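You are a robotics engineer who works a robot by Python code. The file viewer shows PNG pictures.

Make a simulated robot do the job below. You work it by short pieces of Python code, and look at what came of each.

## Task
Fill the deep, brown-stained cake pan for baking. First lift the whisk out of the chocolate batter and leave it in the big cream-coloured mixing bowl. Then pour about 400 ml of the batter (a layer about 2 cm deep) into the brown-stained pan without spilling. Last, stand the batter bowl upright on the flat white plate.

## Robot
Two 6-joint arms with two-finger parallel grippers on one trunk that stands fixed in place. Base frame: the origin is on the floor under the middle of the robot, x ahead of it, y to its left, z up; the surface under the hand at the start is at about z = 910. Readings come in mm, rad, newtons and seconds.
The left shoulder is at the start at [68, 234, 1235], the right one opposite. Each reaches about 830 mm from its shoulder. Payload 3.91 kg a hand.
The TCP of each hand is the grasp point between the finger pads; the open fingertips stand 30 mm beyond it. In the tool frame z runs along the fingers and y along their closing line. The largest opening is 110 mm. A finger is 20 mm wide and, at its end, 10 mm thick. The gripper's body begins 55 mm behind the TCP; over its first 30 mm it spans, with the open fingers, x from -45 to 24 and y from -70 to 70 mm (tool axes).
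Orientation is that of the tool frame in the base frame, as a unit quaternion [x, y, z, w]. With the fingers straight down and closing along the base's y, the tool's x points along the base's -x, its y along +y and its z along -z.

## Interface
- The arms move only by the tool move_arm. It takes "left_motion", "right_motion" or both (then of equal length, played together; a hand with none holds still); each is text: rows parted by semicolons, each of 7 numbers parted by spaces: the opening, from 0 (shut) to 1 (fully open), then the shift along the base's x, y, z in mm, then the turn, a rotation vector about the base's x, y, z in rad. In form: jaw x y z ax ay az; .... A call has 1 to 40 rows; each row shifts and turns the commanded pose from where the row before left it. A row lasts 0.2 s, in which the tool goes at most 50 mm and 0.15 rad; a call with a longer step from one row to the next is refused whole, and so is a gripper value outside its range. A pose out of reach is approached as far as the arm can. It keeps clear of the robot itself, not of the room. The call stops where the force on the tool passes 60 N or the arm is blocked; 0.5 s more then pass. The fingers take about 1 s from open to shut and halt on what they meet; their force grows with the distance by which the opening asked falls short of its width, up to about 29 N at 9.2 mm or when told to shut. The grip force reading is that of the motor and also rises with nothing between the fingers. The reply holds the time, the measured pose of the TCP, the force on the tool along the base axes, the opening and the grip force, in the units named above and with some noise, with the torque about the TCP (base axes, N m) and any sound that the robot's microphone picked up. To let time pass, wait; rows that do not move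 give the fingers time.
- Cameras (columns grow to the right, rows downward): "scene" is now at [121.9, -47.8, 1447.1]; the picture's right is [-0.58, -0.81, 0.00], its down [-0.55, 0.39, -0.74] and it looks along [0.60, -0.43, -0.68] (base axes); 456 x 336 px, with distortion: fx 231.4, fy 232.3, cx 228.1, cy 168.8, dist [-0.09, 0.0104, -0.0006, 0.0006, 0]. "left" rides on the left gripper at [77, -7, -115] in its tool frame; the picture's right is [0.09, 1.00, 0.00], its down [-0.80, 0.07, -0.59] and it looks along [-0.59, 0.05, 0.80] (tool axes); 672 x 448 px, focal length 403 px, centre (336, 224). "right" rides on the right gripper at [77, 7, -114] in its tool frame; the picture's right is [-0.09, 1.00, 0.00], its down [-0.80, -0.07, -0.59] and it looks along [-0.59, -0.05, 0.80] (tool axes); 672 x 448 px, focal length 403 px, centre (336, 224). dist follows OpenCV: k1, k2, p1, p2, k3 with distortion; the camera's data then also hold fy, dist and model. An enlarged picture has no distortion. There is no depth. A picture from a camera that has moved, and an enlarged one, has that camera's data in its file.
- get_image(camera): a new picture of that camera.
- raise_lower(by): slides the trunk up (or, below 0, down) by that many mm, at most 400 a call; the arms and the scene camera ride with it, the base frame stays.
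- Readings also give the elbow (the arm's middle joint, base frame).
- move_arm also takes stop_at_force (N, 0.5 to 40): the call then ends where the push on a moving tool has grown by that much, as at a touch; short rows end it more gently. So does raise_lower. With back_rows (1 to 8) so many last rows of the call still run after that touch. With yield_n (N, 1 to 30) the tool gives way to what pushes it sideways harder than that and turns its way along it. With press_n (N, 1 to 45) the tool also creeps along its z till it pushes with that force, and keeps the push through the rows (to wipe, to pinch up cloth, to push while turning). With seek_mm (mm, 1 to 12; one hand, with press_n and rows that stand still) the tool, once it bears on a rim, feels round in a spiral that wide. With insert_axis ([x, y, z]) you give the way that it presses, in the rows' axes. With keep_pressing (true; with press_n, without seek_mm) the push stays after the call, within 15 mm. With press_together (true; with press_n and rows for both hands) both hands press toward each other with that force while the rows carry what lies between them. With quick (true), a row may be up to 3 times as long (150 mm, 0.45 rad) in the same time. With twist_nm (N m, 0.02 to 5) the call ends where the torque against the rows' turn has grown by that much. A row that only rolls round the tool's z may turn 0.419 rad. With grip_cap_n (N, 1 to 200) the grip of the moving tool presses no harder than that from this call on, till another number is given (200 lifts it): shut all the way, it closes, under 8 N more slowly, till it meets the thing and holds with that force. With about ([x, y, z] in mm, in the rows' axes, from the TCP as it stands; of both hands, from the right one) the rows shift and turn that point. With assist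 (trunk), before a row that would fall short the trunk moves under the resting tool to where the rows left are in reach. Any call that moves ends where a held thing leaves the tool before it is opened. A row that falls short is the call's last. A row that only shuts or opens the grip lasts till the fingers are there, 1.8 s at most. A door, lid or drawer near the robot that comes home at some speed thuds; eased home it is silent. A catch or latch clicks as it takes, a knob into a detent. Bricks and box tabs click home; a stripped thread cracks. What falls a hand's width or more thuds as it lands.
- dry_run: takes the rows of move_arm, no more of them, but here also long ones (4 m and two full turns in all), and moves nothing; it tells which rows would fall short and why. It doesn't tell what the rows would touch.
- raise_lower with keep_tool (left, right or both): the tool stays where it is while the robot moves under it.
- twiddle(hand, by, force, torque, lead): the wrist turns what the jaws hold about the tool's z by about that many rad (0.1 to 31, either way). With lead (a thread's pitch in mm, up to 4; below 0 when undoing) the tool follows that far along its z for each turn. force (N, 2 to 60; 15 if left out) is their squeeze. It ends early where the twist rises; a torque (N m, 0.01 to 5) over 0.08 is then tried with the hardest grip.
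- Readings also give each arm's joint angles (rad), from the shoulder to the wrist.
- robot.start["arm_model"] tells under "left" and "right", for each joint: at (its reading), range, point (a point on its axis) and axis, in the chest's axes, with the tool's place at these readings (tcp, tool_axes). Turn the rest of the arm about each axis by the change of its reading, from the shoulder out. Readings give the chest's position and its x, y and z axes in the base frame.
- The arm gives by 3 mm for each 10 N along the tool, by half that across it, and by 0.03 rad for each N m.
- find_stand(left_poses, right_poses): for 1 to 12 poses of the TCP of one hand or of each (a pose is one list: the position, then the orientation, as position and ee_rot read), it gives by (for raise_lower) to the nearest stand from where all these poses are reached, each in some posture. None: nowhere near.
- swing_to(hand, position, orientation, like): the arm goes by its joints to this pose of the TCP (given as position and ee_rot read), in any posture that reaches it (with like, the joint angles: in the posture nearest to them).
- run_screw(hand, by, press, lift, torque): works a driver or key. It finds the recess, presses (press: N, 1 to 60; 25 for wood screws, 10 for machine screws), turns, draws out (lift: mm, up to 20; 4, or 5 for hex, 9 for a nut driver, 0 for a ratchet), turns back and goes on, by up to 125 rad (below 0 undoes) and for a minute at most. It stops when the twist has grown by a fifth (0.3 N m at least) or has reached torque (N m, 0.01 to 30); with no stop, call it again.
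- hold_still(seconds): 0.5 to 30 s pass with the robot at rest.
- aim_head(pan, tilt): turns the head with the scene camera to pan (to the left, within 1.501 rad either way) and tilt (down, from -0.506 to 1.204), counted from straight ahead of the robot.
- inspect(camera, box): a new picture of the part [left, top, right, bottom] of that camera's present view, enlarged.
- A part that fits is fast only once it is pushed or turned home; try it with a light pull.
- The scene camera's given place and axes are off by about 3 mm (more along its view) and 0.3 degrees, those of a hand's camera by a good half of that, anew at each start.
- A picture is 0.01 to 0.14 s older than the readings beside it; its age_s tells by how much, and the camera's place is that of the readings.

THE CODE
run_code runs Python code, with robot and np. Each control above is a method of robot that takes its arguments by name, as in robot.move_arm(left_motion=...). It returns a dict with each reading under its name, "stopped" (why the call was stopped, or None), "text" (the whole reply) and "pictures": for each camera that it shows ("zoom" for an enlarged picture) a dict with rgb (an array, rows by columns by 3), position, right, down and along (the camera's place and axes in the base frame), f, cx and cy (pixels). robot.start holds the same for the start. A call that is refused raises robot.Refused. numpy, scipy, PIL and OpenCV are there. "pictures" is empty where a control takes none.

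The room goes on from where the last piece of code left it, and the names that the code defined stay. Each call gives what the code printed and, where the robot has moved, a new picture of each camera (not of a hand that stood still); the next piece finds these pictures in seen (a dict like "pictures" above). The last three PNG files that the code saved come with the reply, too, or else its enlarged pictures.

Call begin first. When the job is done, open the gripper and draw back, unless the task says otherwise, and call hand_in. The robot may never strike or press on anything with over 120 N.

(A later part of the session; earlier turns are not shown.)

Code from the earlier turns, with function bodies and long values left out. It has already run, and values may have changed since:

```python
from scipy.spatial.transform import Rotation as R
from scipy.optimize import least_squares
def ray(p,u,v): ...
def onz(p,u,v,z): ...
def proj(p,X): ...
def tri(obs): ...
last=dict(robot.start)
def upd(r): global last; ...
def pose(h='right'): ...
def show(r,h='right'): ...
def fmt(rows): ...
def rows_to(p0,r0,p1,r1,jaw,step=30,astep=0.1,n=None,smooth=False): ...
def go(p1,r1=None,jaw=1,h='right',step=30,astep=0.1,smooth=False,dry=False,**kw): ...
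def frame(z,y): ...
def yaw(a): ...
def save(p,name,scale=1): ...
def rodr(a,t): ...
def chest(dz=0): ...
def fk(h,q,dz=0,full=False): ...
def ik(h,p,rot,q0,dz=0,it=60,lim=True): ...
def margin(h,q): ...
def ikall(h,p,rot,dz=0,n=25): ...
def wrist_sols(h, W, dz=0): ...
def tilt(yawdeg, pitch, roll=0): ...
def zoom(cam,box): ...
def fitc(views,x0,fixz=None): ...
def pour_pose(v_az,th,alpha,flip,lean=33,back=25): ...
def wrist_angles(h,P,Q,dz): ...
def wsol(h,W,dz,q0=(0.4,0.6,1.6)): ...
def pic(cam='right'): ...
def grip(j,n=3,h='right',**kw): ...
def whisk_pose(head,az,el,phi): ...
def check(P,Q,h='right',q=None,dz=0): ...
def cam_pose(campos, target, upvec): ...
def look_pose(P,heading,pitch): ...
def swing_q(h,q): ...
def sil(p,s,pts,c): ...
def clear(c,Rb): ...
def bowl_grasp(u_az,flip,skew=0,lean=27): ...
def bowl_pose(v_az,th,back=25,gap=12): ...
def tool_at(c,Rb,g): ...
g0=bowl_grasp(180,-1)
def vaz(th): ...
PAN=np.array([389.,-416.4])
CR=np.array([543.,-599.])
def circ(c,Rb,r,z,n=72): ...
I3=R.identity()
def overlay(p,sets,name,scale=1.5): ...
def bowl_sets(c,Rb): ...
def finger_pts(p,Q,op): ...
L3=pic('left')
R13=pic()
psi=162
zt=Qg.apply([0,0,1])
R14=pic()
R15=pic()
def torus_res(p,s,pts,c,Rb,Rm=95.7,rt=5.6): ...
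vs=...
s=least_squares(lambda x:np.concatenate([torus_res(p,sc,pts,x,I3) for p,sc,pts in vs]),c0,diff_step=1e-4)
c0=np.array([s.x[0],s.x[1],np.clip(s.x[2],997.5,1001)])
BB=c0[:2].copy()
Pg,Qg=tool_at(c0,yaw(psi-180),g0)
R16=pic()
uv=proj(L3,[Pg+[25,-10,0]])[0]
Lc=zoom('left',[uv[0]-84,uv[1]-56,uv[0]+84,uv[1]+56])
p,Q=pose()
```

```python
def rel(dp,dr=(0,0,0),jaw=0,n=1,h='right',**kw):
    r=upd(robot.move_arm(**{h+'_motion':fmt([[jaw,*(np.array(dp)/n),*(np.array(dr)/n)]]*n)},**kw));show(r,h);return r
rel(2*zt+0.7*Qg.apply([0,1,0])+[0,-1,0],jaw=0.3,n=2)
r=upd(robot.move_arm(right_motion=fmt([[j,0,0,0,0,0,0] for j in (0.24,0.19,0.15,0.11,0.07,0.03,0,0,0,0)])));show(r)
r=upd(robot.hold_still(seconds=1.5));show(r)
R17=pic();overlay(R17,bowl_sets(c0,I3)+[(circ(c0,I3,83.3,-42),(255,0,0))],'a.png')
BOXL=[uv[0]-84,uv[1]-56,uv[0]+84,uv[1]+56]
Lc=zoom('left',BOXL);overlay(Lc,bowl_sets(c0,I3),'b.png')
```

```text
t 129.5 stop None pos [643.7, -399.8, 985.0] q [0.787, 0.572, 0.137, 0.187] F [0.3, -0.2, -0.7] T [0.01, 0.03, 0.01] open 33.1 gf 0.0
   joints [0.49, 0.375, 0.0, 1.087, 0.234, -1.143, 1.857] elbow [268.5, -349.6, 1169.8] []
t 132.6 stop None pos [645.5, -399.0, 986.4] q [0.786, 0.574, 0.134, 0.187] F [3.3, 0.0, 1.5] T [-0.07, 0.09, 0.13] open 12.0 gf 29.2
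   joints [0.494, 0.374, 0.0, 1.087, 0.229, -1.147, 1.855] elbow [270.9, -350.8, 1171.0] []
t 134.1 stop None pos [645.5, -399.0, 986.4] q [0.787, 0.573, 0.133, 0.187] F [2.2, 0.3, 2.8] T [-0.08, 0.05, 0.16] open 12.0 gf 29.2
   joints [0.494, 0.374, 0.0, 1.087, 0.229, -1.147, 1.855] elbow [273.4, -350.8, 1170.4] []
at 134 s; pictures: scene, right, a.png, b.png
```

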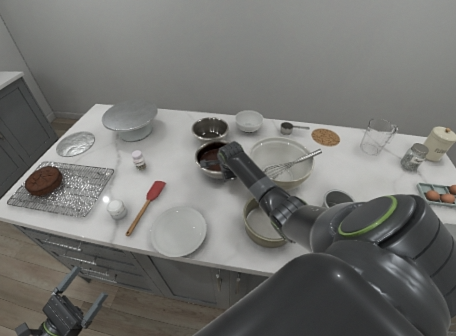

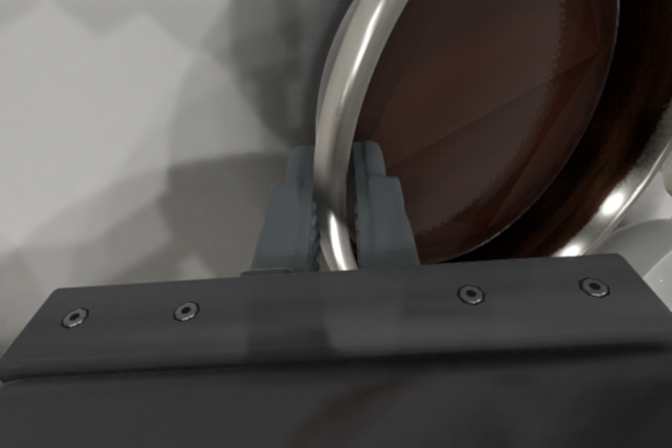

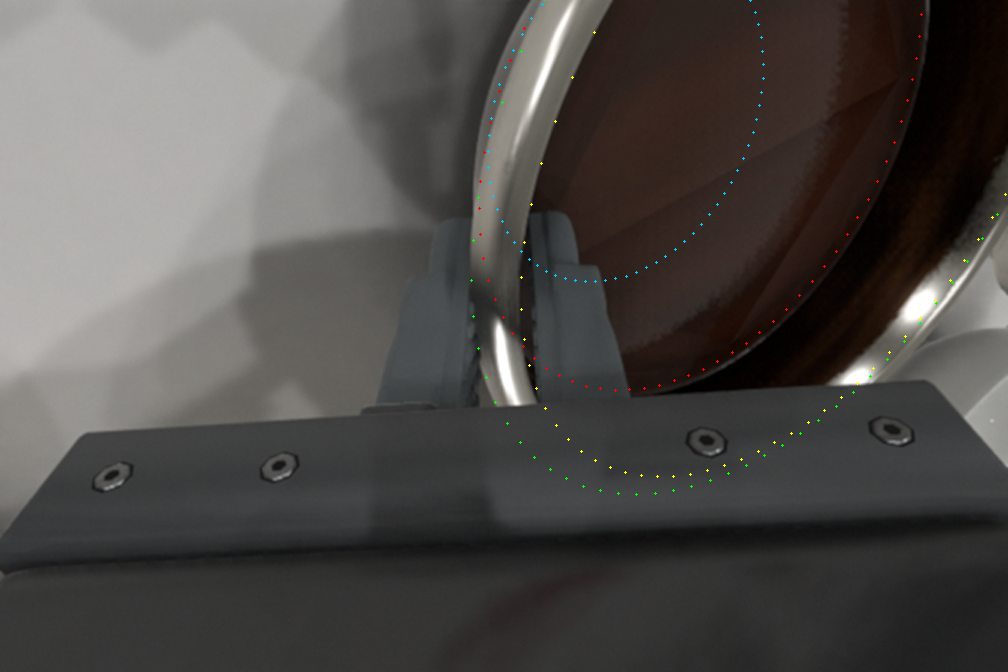

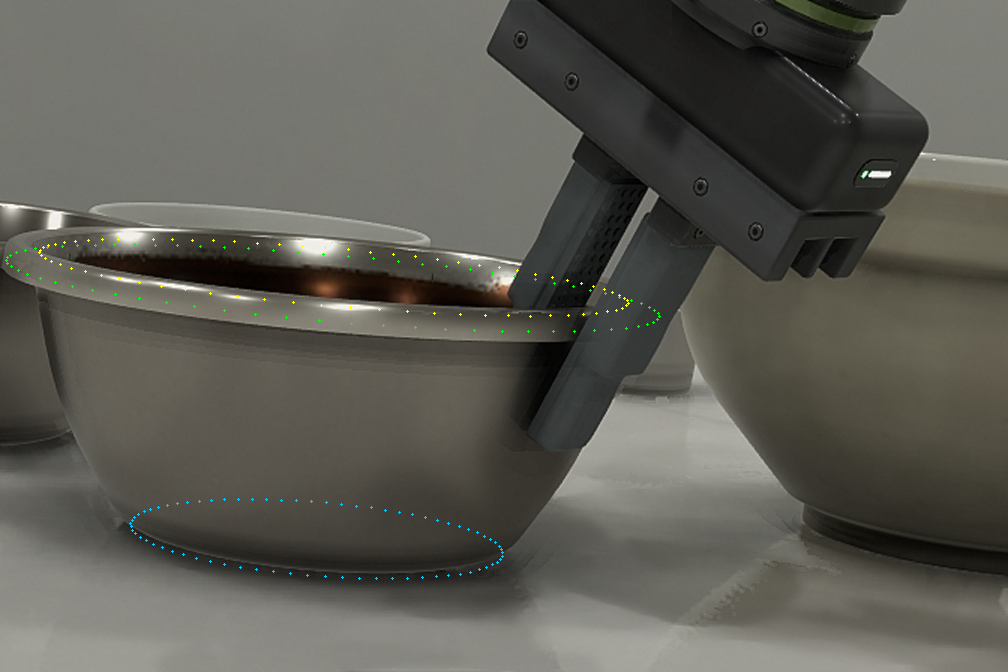

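```python
p,Q=pose();c1=c0+[-1.5,0.5,0]
c_t=Q.inv().apply(c1-p);Rb_t=Q.inv()*yaw(psi-180);print(c_t)
rel([0,0,10],n=5);rel([0,0,12],n=5)
r=upd(robot.hold_still(seconds=2));show(r)
def bowl_now():
    p,Q=pose();return p+Q.apply(c_t),Q*Rb_t
c,Rb=bowl_now();print(c,Rb.as_euler('ZYX',degrees=True))
R18=pic();overlay(R18,bowl_sets(c,Rb)+[(circ(c,I3,83.3,-42),(255,0,0))],'a.png')
Lc=zoom('left',[BOXL[0]-8,BOXL[1],BOXL[2]-8,BOXL[3]]);overlay(Lc,bowl_sets(c,Rb),'b.png')
```

```text
[ 0.219 84.814 29.002]
t 135.5 stop None pos [644.4, -399.2, 992.5] q [0.788, 0.573, 0.132, 0.183] F [1.9, -0.3, -6.5] T [0.04, 0.26, 0.04] open 12.0 gf 28.4
   joints [0.492, 0.38, 0.0, 1.114, 0.237, -1.182, 1.861] elbow [269.4, -351.8, 1170.5] []
t 137.0 stop None pos [643.0, -400.3, 1006.3] q [0.79, 0.571, 0.135, 0.178] F [0.2, 0.3, -9.5] T [0.27, 0.87, 0.0] open 12.1 gf 28.9
   joints [0.487, 0.394, 0.0, 1.166, 0.257, -1.229, 1.869] elbow [269.1, -354.6, 1170.1] []
t 139.0 stop None pos [643.5, -400.1, 1005.9] q [0.788, 0.572, 0.136, 0.183] F [-0.6, 0.5, -9.7] T [0.23, 0.88, 0.01] open 12.1 gf 29.0
   joints [0.483, 0.393, 0.0, 1.173, 0.248, -1.22, 1.871] elbow [268.1, -356.0, 1170.0] []
[ 728.081 -427.384 1017.567] [-18.03    0.17    0.569]
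at 139 s; pictures: scene, right, a.png, b.png
```

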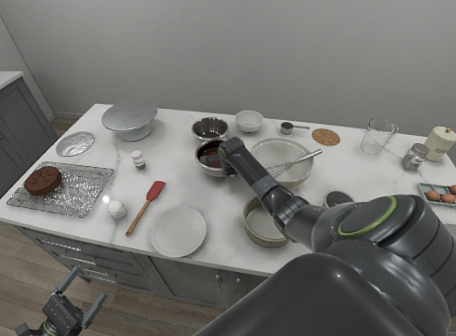

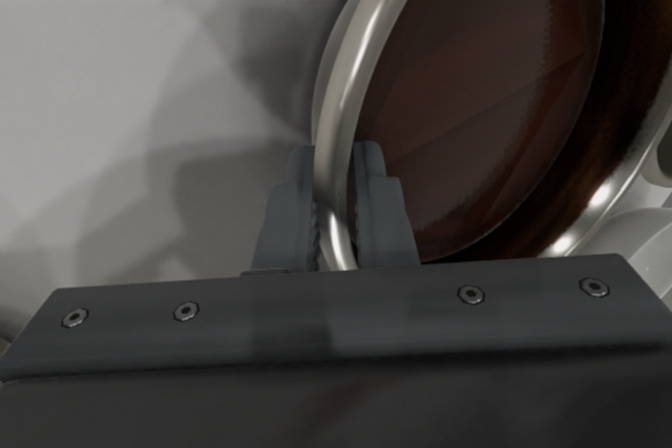

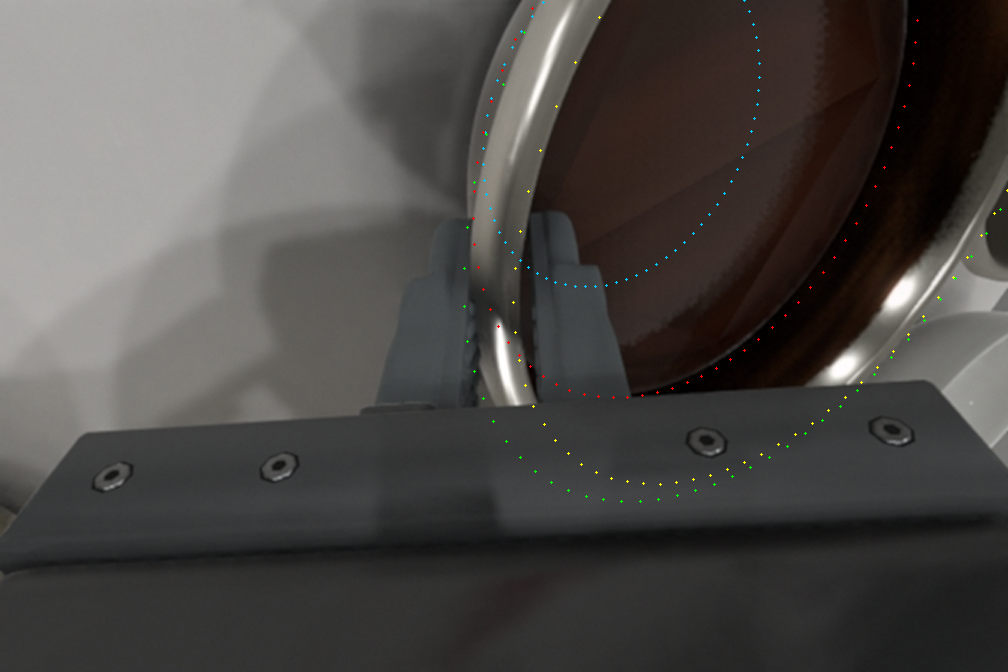

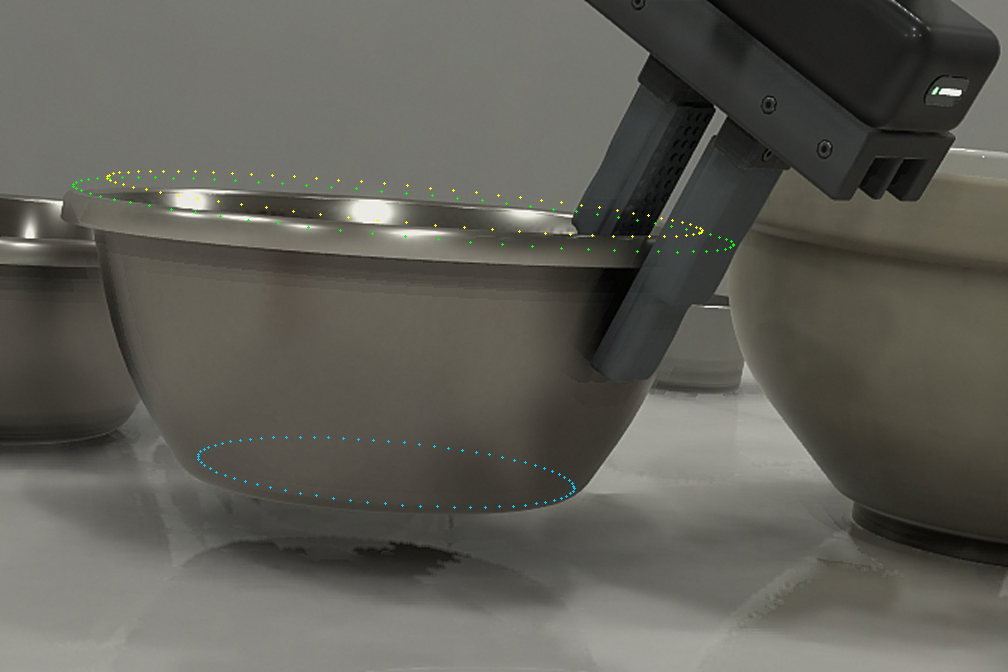

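```python
P,Qx=look_pose([440,10,1220],-96,18);check(P,Qx,'left');rr=go(P,Qx,h='left',dry=True)
if 'every row is in reach' in rr['text']:
    go([470,130,1130],look_pose([0,0,0],-80,0)[1],h='left',smooth=True,step=35)
    go(P,Qx,h='left',smooth=True,step=35)
r=upd(robot.hold_still(seconds=1));show(r)
R19=pic();c,Rb=bowl_now();overlay(R19,bowl_sets(c,Rb),'a.png')
L4=pic('left');uv=proj(L4,[np.r_[PAN,960]])[0];print(uv)
BOXP=[int(uv[0]-99),int(uv[1]-66),int(uv[0]+99),int(uv[1]+66)]
Lp0=zoom('left',BOXP);save(Lp0,'b.png',1.5)
S4=pic('scene');uv=proj(S4,[np.r_[PAN,960]])[0];BOXS=[int(uv[0]-45),int(uv[1]-33),int(uv[0]+45),int(uv[1]+33)];print(BOXS)
```

```text
ik [ 0.33  -0.06   0.     1.903 -1.856  1.788 -0.953] err 0.0000 margin 0.22 elbow [ 216.398  206.945 1119.311]
every row is in reach
t 141.2 stop None pos [470.4, 129.0, 1130.7] q [0.542, -0.457, 0.54, 0.454] F [-0.9, -0.2, 0.0] T [0.0, -0.02, -0.01] open 110.2 gf 0.0
   joints [0.115, 0.262, 0.0, 1.604, -1.339, 1.365, -1.429] elbow [141.8, 324.5, 1111.4] []
t 143.0 stop None pos [439.5, 11.2, 1218.6] q [-0.542, 0.6, -0.393, -0.437] F [-1.0, 0.0, -0.1] T [0.03, -0.01, -0.04] open 110.2 gf 0.2
   joints [0.321, -0.058, 0.0, 1.92, -1.854, 1.789, -0.948] elbow [210.1, 207.6, 1122.7] []
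t 144.0 stop None pos [643.5, -400.2, 1005.8] q [0.788, 0.572, 0.136, 0.183] F [0.4, 0.7, -10.5] T [0.26, 0.91, -0.04] open 12.1 gf 29.2
   joints [0.482, 0.391, 0.0, 1.175, 0.246, -1.222, 1.873] elbow [267.4, -354.4, 1169.9] []
[334.598  85.708]
[224, 186, 314, 252]
at 144 s; pictures: scene, left, a.png, b.png
```

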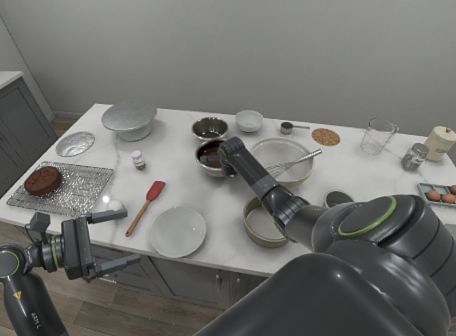

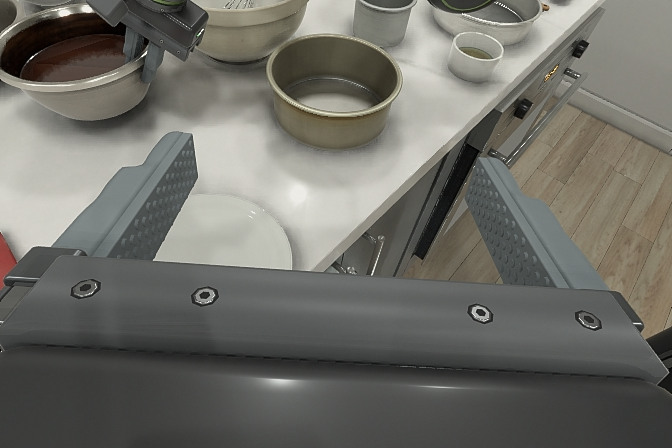

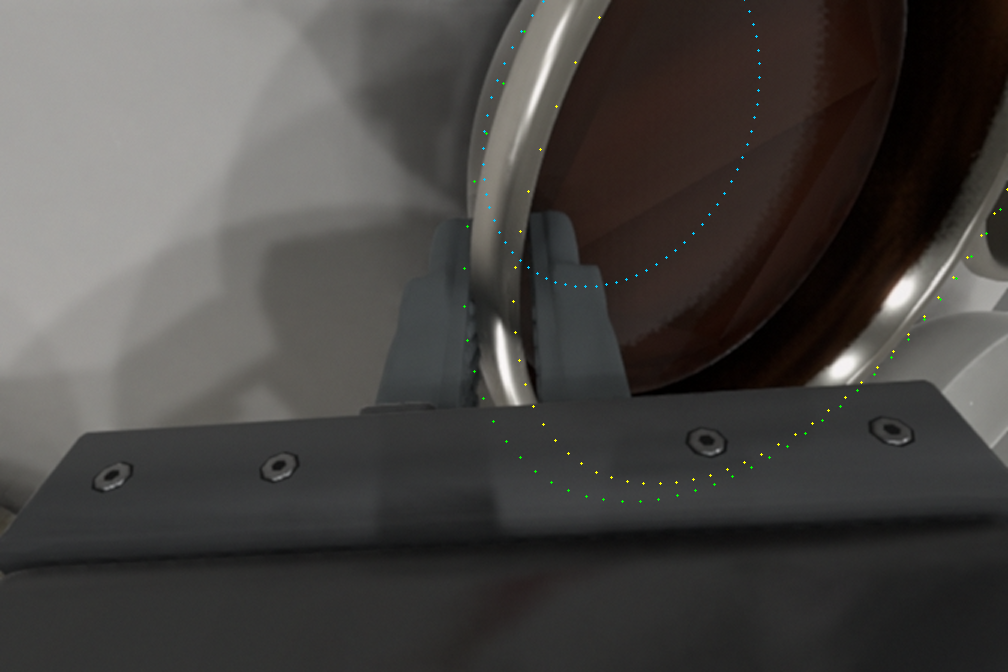

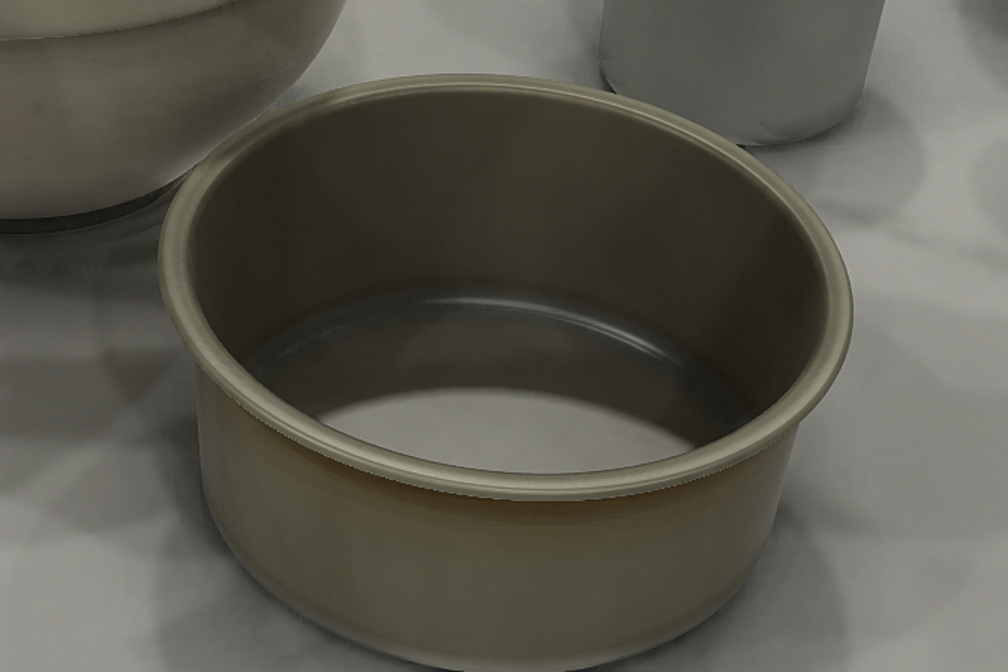

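```python
# include the 3 degree sag in the grasp model (about the tool x through the rim contact)
piv=np.array([0,0,-12.])
def sagged(c_t,Rb_t,deg):
    ax=Rb_t.apply([0,1,0]);S=R.from_rotvec(ax*np.radians(deg));return piv+S.apply(c_t-piv),S*Rb_t
c_t0,Rb_t0=c_t.copy(),Rb_t
c_t,Rb_t=sagged(c_t0,Rb_t0,2.7)
def tool_for(c,Rb):
    Q=Rb*Rb_t.inv();return c-Q.apply(c_t),Q
def bowl_path(way,nrows,jaw=0,dry=False,**kw):
    # way: function s in [0,1] -> (c,Rb); rows follow it with smooth timing, relative to the present pose
    ss=(1-np.cos(np.linspace(0,np.pi,nrows+1)))/2
    T=[tool_for(*way(s)) for s in ss]
    rows=[[jaw,*(T[i+1][0]-T[i][0]),*(T[i+1][1]*T[i][1].inv()).as_rotvec()] for i in range(nrows)]
    q=np.array(last['right_joint angles']);mm=9;cl=[]
    for s,(P,Q) in zip(ss,T):
        q,e=ik('right',P,Q,q);mm=min(mm,margin('right',q) if e<1e-3 else -1);cl.append(clear(*way(s)))
    print('min joint margin %.2f'%mm,'clearance pan/cream',np.min(cl,0),'max step %.1f mm %.3f rad'%(max(np.linalg.norm(x[1:4]) for x in rows),max(np.linalg.norm(x[4:]) for x in rows)))
    rr=robot.dry_run(right_motion=fmt(rows));print(rr['text'])
    if dry or 'every row is in reach' not in rr['text']: return None
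    r=upd(robot.move_arm(right_motion=fmt(rows),**kw));show(r)
    c,Rb=bowl_now();print('bowl',c,Rb.as_euler('ZYX',degrees=True),'lip',c+Rb.apply([99,0,0]));return r
def line_to(c1,Rb1):
    ca,Ra=bowl_now();dr=(Rb1*Ra.inv()).as_rotvec()
    return lambda s:(ca+(np.array(c1)-ca)*s,R.from_rotvec(dr*s)*Ra)
c,Rb=bowl_now();print(c,Rb.as_euler('ZYX',degrees=True))
bowl_path(line_to([715,-405,1150],yaw(-18)),20)
P,Qx=look_pose([440,10,1235],-96,3);check(P,Qx,'left');go(P,Qx,h='left',smooth=True)
```

```text
[ 728.036 -427.423 1013.028] [-18.003   2.87    0.57 ]
min joint margin 0.41 clearance pan/cream [141.158  21.193] max step 10.6 mm 0.004 rad
every row is in reach
t 148.8 stop None pos [631.7, -377.2, 1141.1] q [0.783, 0.569, 0.144, 0.205] F [0.8, -0.8, -9.7] T [0.36, 0.9, -0.04] open 12.0 gf 28.4
   joints [0.52, 0.45, 0.0, 1.574, 0.26, -1.611, 1.965] elbow [278.1, -372.9, 1184.3] []
bowl [ 715.807 -404.351 1152.444] [-18.141   0.206  -0.16 ] lip [ 809.885 -435.175 1152.087]
   ik [ 0.282 -0.03   0.     1.835 -1.617  1.63  -1.038] err 0.0000 margin 0.37 elbow [ 200.783  216.34  1114.221]
t 150.2 stop None pos [440.9, 10.0, 1234.5] q [-0.485, 0.539, -0.461, -0.511] F [-0.4, -0.5, -0.4] T [0.02, 0.02, 0.01] open 110.2 gf 0.1
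   joints [0.279, -0.038, 0.0, 1.85, -1.627, 1.634, -1.03] elbow [194.1, 218.9, 1115.1] []
at 150 s; pictures: scene, right, left
```

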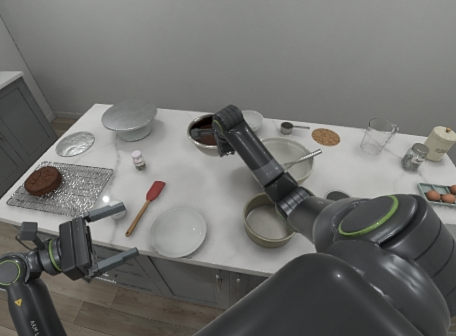

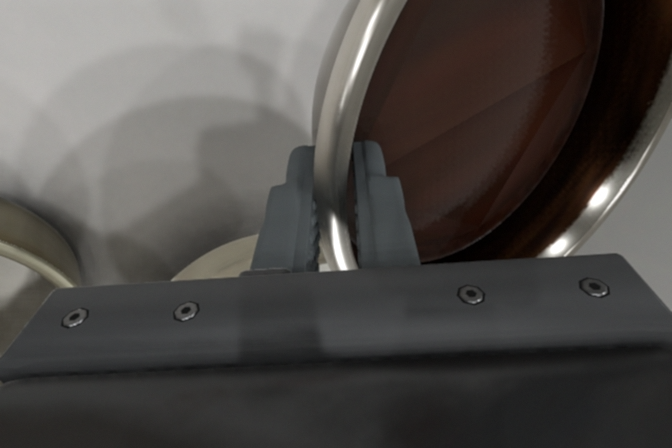

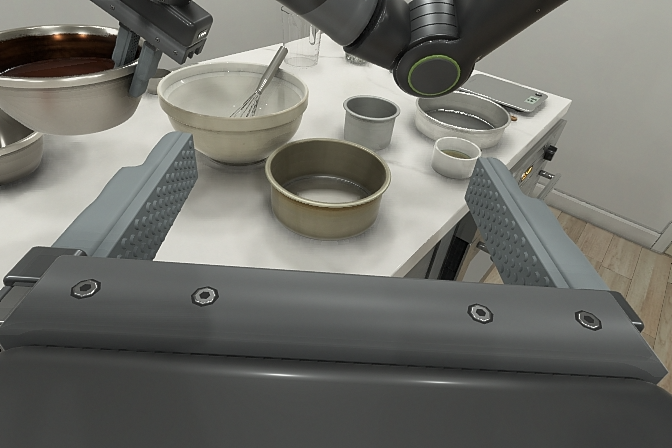

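```python
L4=pic('left');uv=proj(L4,[np.r_[PAN,960]])[0]
BOXP=[int(uv[0]-84),int(uv[1]-56),int(uv[0]+84),int(uv[1]+56)]
Lp0=zoom('left',BOXP);save(Lp0,'a.png',1.5)
save(zoom('left',[335,60,545,200]),'b.png')
bowl_path(line_to([560,-430,1150],yaw(32)),30)
bowl_path(line_to([381,-513,1150],yaw(85)),32)
```

```text
min joint margin 0.41 clearance pan/cream [75.174 27.   ] max step 9.5 mm 0.046 rad
every row is in reach
t 156.9 stop None pos [484.8, -478.1, 1138.4] q [0.469, 0.846, 0.222, 0.126] F [1.0, -0.1, -9.4] T [-0.49, 0.82, 0.01] open 12.0 gf 28.8
   joints [0.038, 1.098, 0.0, 1.717, 1.316, -1.199, 1.126] elbow [111.1, -546.2, 1287.2] []
bowl [ 559.562 -431.175 1150.586] [31.886 -0.339  0.003] lip [ 643.621 -378.881 1151.171]
min joint margin 0.41 clearance pan/cream [73. 27.] max step 8.3 mm 0.045 rad
every row is in reach
t 164.1 stop None pos [373.4, -599.6, 1139.2] q [0.041, 0.967, 0.251, 0.012] F [-0.5, -0.6, -10.2] T [-0.94, 0.07, -0.01] open 12.0 gf 29.2
   joints [-0.017, 1.288, 0.0, 1.213, 1.799, -1.592, -0.29] elbow [94.6, -571.3, 1348.1] []
bowl [ 380.67  -511.537 1150.683] [85.07   0.118  0.136] lip [ 389.177 -412.904 1150.479]
at 164 s; pictures: scene, right, a.png, b.png
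```

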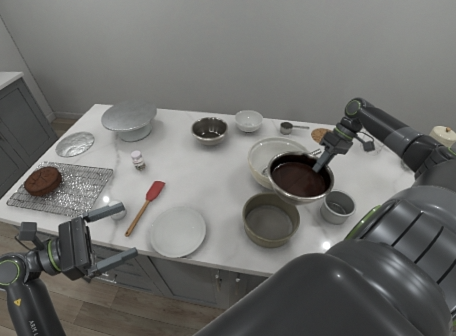

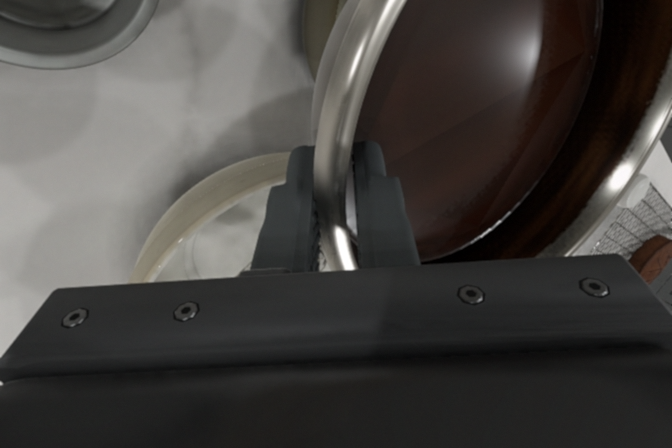

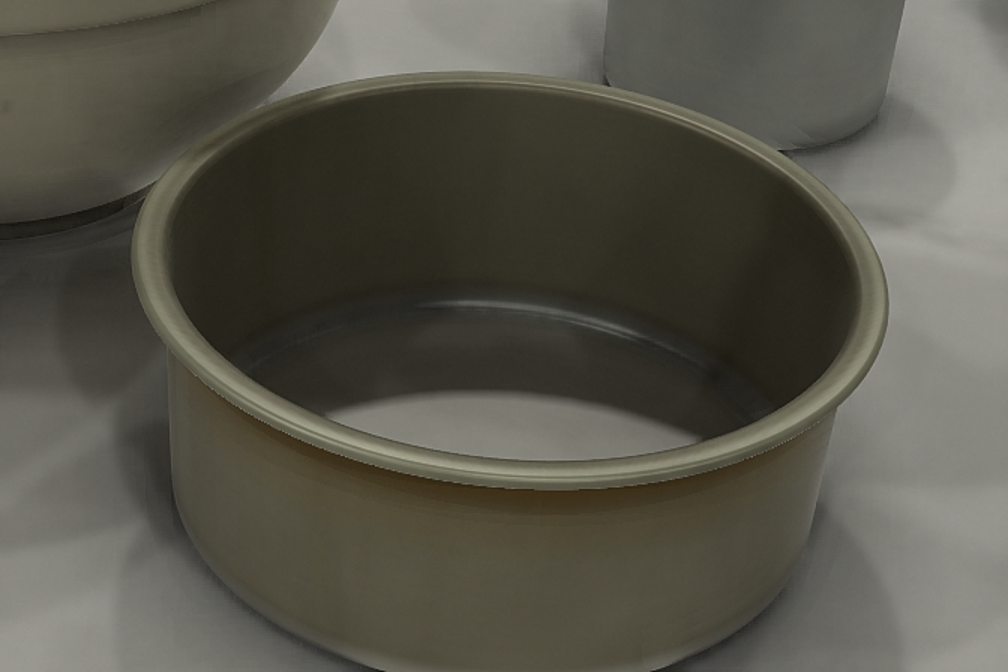

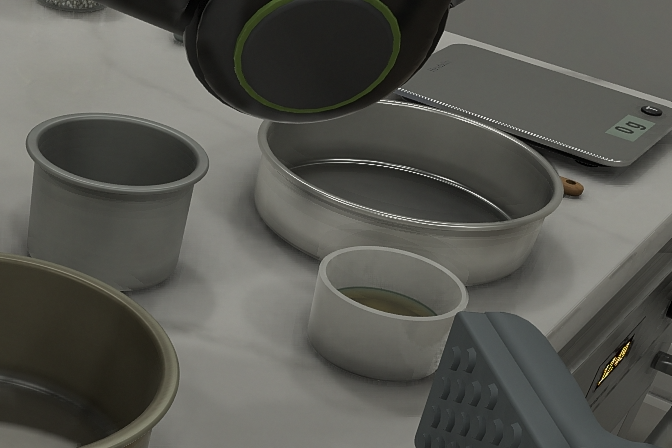

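```python
c,Rb=bowl_now()
L5=pic('left');uv=proj(L5,[c+[0,0,-60]])[0];print(uv)
BOXW=[int(uv[0]-165),0,int(uv[0]+165),220+10]
Lw=zoom('left',[int(uv[0]-120),0,int(uv[0]+120),160])
pansets=[(circ(np.r_[PAN,986],I3,98,0),(255,0,255))]
overlay(Lw,bowl_sets(c,Rb)+[(circ(c,I3,83.3,-42),(255,0,0))]+pansets,'a.png')
Sw=zoom('scene',[235,140,385,250]);overlay(Sw,bowl_sets(c,Rb)+[(circ(c,I3,83.3,-42),(255,0,0))]+pansets,'b.png',2)
# inner profile
INP=np.array([[-84.5,58],[-81.5,62.5],[-67,72.5],[-51,80.5],[-36.5,85.3],[-24,88.5],[-13,90.2],[-3,91.5],[0,95]])
zz=np.arange(-84.25,0,0.5);rr_=np.interp(zz,INP[:,0],INP[:,1])
def vol(th,h):  # plane: height h (world) relative to rim centre
    t=np.radians(th)
    if th==0: return float((np.pi*rr_**2*0.5)[zz<h].sum()/1000)
    x0=(zz*np.cos(t)-h)/np.sin(t);k=np.clip(x0/rr_,-1,1)
    return float((rr_**2*(np.arccos(k)-k*np.sqrt(1-k*k))*0.5).sum()/1000)
def lip_h(th):
    t=np.radians(th);a=np.linspace(0,np.pi,50);return float(np.max((-5+5*np.sin(a))*np.cos(t)-(96-5*np.cos(a))*np.sin(t)))
print('V0',vol(0,-42),vol(0,-40))
for th in range(20,62,3): print(th,round(vol(th,lip_h(th))),end=' | ')
```

```text
[333.24  79.45]
V0 726.6819308429117 770.8163322545579
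20 928 | 23 815 | 26 705 | 29 601 | 32 505 | 35 422 | 38 351 | 41 291 | 44 239 | 47 194 | 50 156 | 53 123 | 56 95 | 59 70 |
at 164 s; pictures: a.png, b.png
```

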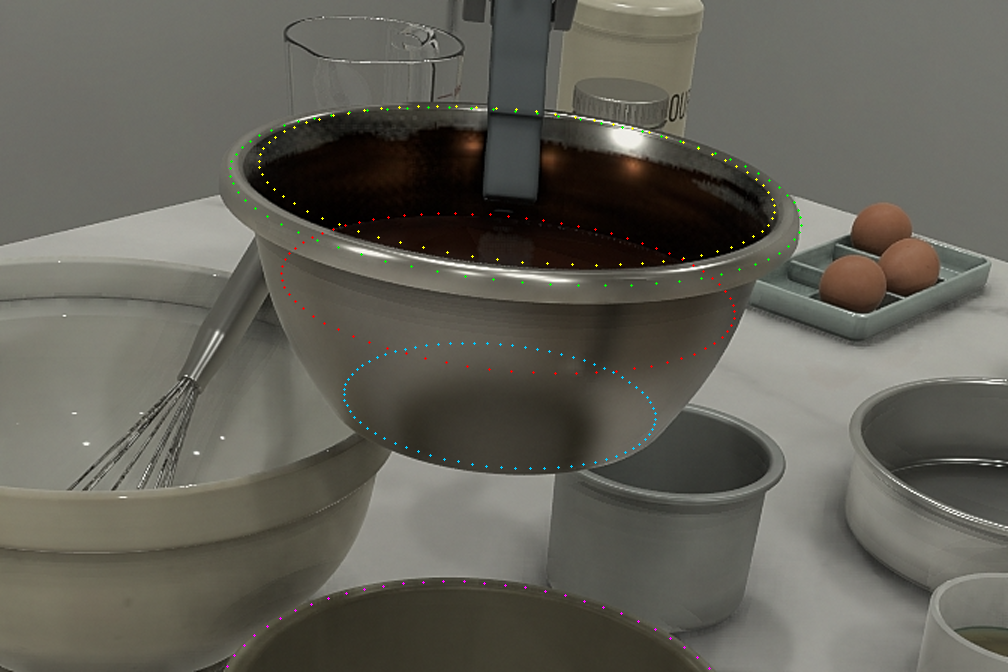

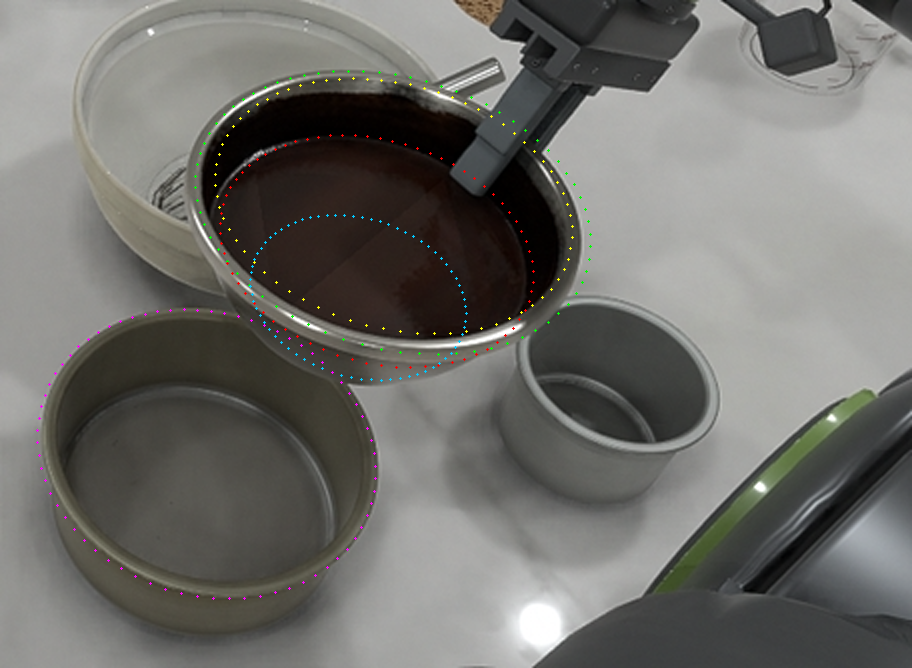

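```python
def vaz(th): return float(np.interp(th,[0,20,30,42,50,60],[85,80,81,88,97,108]))
THS=np.array([0,10,15,20,25,30,35,40,45,50,55])
LZ=np.array([bowl_pose(vaz(t),t,-6,gap=12)[2] for t in THS],float);print(LZ)
cf=np.polyfit(THS,LZ,2);print(np.polyval(cf,THS))
def pour_at(th):
    Rb=yaw(vaz(th))*R.from_rotvec([0,np.radians(th),0]);v=yaw(vaz(th)).apply([1,0,0])
    return np.r_[PAN+6*v[:2],np.polyval(cf,th)]-Rb.apply([99,0,0]),Rb
q=np.array(last['right_joint angles'])
for th in THS:
    c,Rb=pour_at(th);print(th,np.round(clear(c,Rb)),end='');q=check(*tool_for(c,Rb),q=q)
def tilt_now():
    return float(np.degrees(np.arccos(bowl_now()[1].apply([0,0,1])[2])))
def pour_way(th1):
    th0=tilt_now();ca,Ra=bowl_now();cb,Rb0=pour_at(th0);dc=ca-cb;dr=(Ra*Rb0.inv()).as_rotvec()
    def w(s):
        c,Rb=pour_at(th0+(th1-th0)*s);return c+dc*(1-s),R.from_rotvec(dr*(1-s))*Rb
    return w
bowl_path(pour_way(20),25)
def look(tag=''):
    c,Rb=bowl_now()
    A=zoom('left',[205,10,475,190]);B=zoom('scene',[230,135,380,255])
    save(A,'a.png',1.5);save(B,'b.png',2);return A,B
A,B=look()
```

```text
[1138. 1118. 1110. 1098. 1090. 1082. 1078. 1070. 1066. 1058. 1050.]
[1137.737 1117.777 1108.53  1099.772 1091.501 1083.719 1076.426 1069.621 1063.304 1057.476 1052.136]
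0 [61. 15.]   ik [ 0.001  1.249  0.     1.196  1.758 -1.594 -0.295] err 0.0000 margin 0.41 elbow [ 102.019 -571.411 1331.688]
10 [54. 13.]   ik [-0.123  1.356  0.     1.4    1.715 -1.443 -0.118] err 0.0000 margin 0.56 elbow [  80.355 -581.775 1366.662]
15 [50. 13.]   ik [-0.177  1.411  0.     1.497  1.677 -1.381 -0.014] err 0.0000 margin 0.63 elbow [  74.031 -585.413 1385.568]
20 [47. 14.]   ik [-0.22   1.462  0.     1.589  1.624 -1.335  0.1  ] err 0.0000 margin 0.67 elbow [  70.859 -587.875 1403.488]
25 [44. 14.]   ik [-0.206  1.472  0.     1.661  1.529 -1.362  0.189] err 0.0001 margin 0.65 elbow [  73.518 -588.298 1406.727]
30 [42. 14.]   ik [-0.177  1.465  0.     1.732  1.424 -1.417  0.275] err 0.0000 margin 0.59 elbow [  77.07  -588.067 1404.08 ]
35 [41. 13.]   ik [-0.098  1.406  0.     1.784  1.29  -1.538  0.294] err 0.0001 margin 0.47 elbow [  86.342 -585.168 1383.812]
40 [40. 13.]   ik [-0.027  1.34   0.     1.841  1.157 -1.66   0.297] err 0.0001 margin 0.35 elbow [  97.064 -580.358 1361.869]
45 [40. 12.]   ik [ 0.046  1.256  0.     1.893  1.011 -1.782  0.245] err 0.0000 margin 0.22 elbow [ 111.244 -571.953 1335.212]
50 [42. 13.]   ik [ 0.104  1.168  0.     1.95   0.858 -1.884  0.155] err 0.0000 margin 0.12 elbow [ 125.644 -560.523 1308.609]
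55 [44. 14.]   ik [ 0.14   1.084  0.     2.015  0.703 -1.959  0.055] err 0.0000 margin 0.05 elbow [ 136.874 -547.343 1284.069]
min joint margin 0.40 clearance pan/cream [47.098 13.713] max step 1.5 mm 0.022 rad
every row is in reach
t 169.3 stop None pos [358.7, -588.1, 1153.6] q [0.084, 0.993, 0.083, 0.009] F [-0.1, 0.0, -10.1] T [-0.85, 0.16, 0.02] open 12.4 gf 28.2
   joints [-0.239, 1.478, 0.0, 1.59, 1.649, -1.316, 0.089] elbow [67.2, -581.7, 1410.5] []
bowl [ 373.197 -502.199 1134.878] [80.193 19.651  0.034] lip [ 389.078 -410.327 1101.585]
at 170 s; pictures: scene, right, a.png, b.png
```

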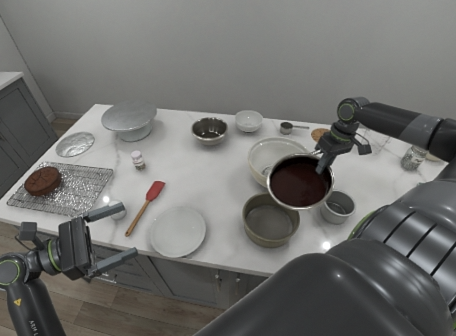

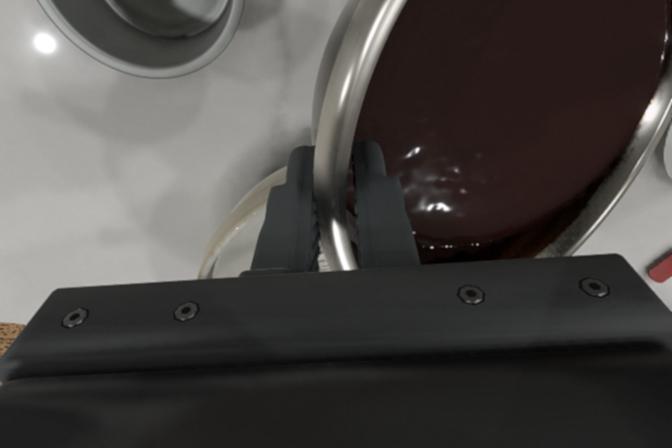

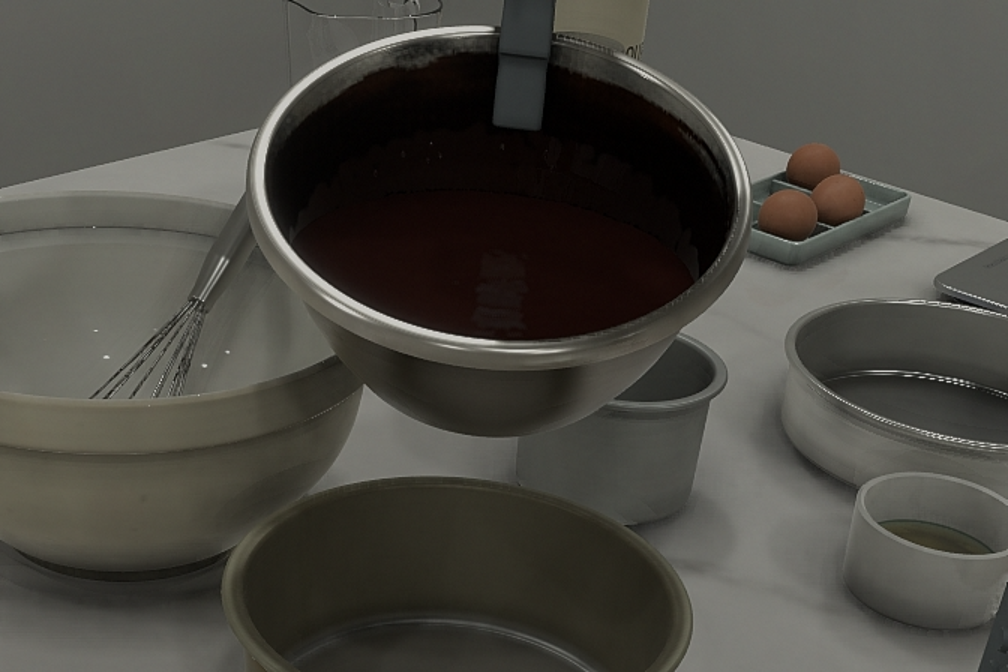

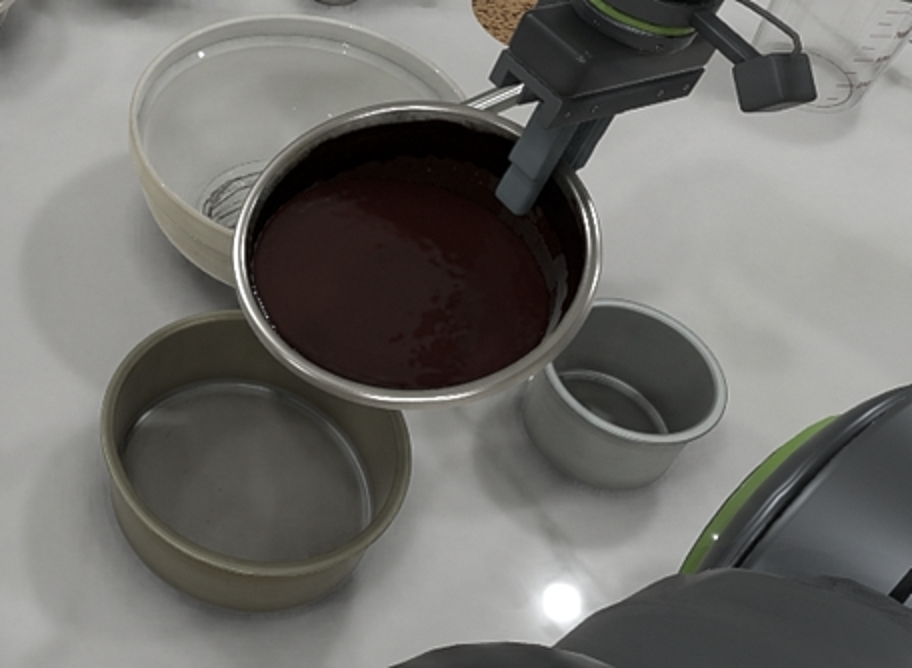

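```python
def look():
    A=zoom('left',[170,20,500,240]);B=zoom('scene',[230,135,380,255])
    save(A,'a.png',1.5);save(B,'b.png',2);return A,B
bowl_path(pour_way(30),14)
A,B=look()
```

```text
min joint margin 0.59 clearance pan/cream [42.411 13.988] max step 2.1 mm 0.020 rad
every row is in reach
t 175.2 stop None pos [363.6, -578.8, 1166.9] q [0.08, 0.997, -0.007, 0.001] F [-0.5, -0.1, -8.6] T [-0.8, 0.11, 0.03] open 12.4 gf 28.7
   joints [-0.201, 1.485, 0.0, 1.737, 1.442, -1.389, 0.283] elbow [73.1, -583.9, 1413.4] []
bowl [ 376.593 -497.506 1132.809] [80.683 30.016  0.06 ] lip [ 390.471 -412.914 1083.285]
at 176 s; pictures: scene, right, a.png, b.png
```

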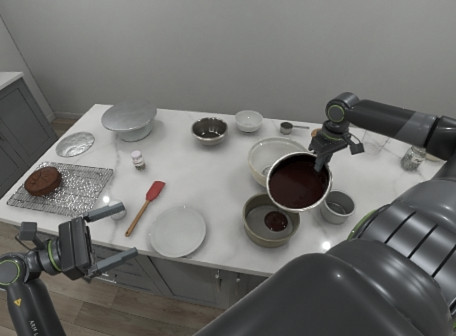

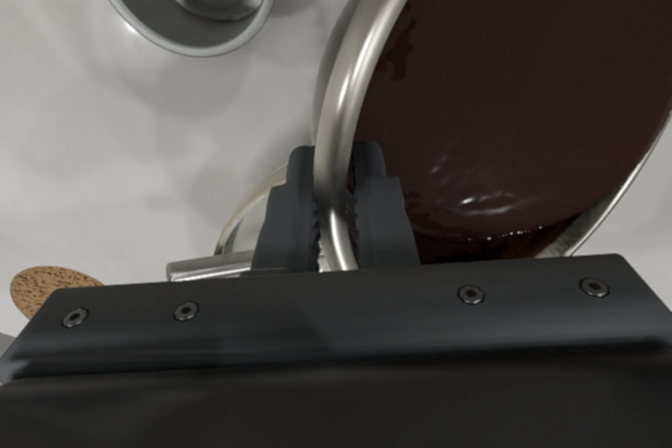

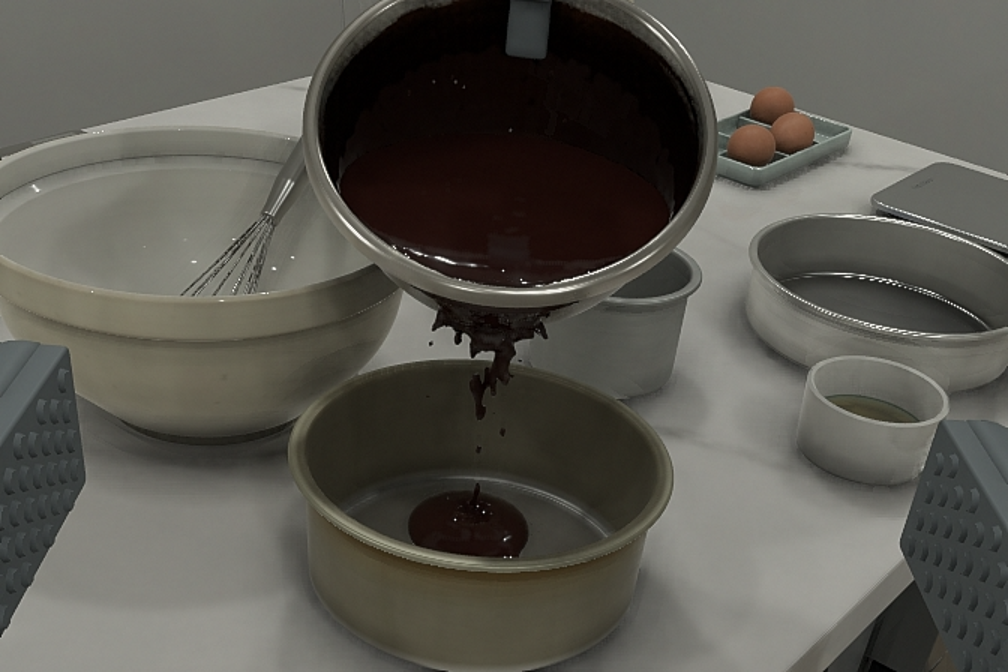

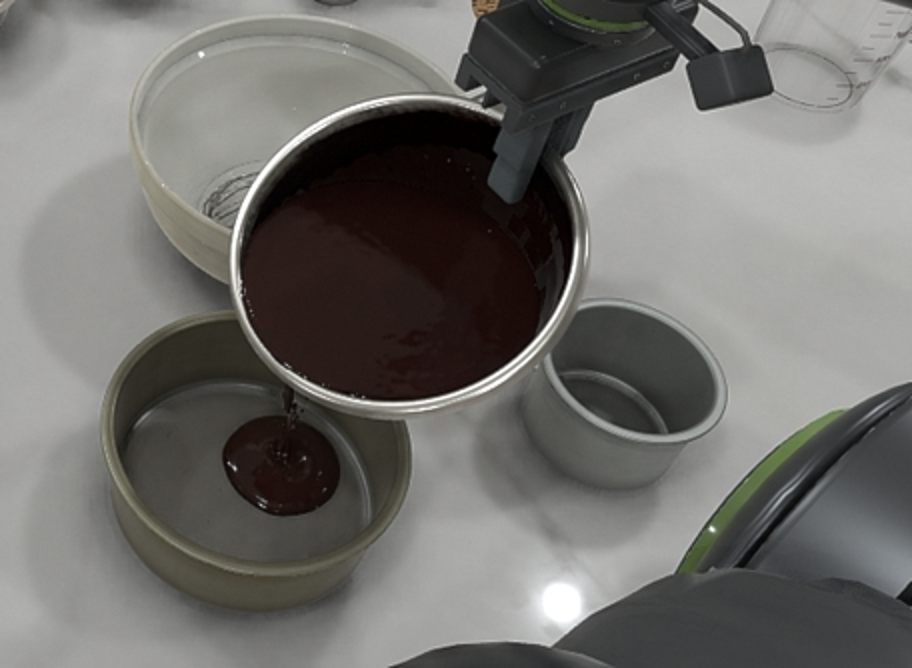

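```python
OFF=26
def pour_at(th):
    Rb=yaw(vaz(th))*R.from_rotvec([0,np.radians(th),0]);v=yaw(vaz(th)).apply([1,0,0])
    return np.r_[PAN+OFF*v[:2],np.polyval(cf,th)-5]-Rb.apply([99,0,0]),Rb
bowl_path(pour_way(34),9)
print(onz(B,283/2,465/2,918))
A,B=look()
```

```text
min joint margin 0.44 clearance pan/cream [41.248 12.852] max step 5.1 mm 0.015 rad
every row is in reach
t 182.9 stop None pos [374.0, -549.5, 1167.1] q [0.055, 0.998, -0.041, 0.0] F [0.1, 0.4, -8.5] T [-0.68, 0.12, 0.0] open 12.4 gf 28.9
   joints [-0.098, 1.377, 0.0, 1.833, 1.279, -1.55, 0.346] elbow [83.8, -581.3, 1374.1] []
bowl [ 382.694 -470.159 1127.488] [83.486 33.916 -0.049] lip [ 392.014 -388.534 1072.248]
[ 383.947 -453.846  918.   ]
at 184 s; pictures: scene, right, a.png, b.png
```

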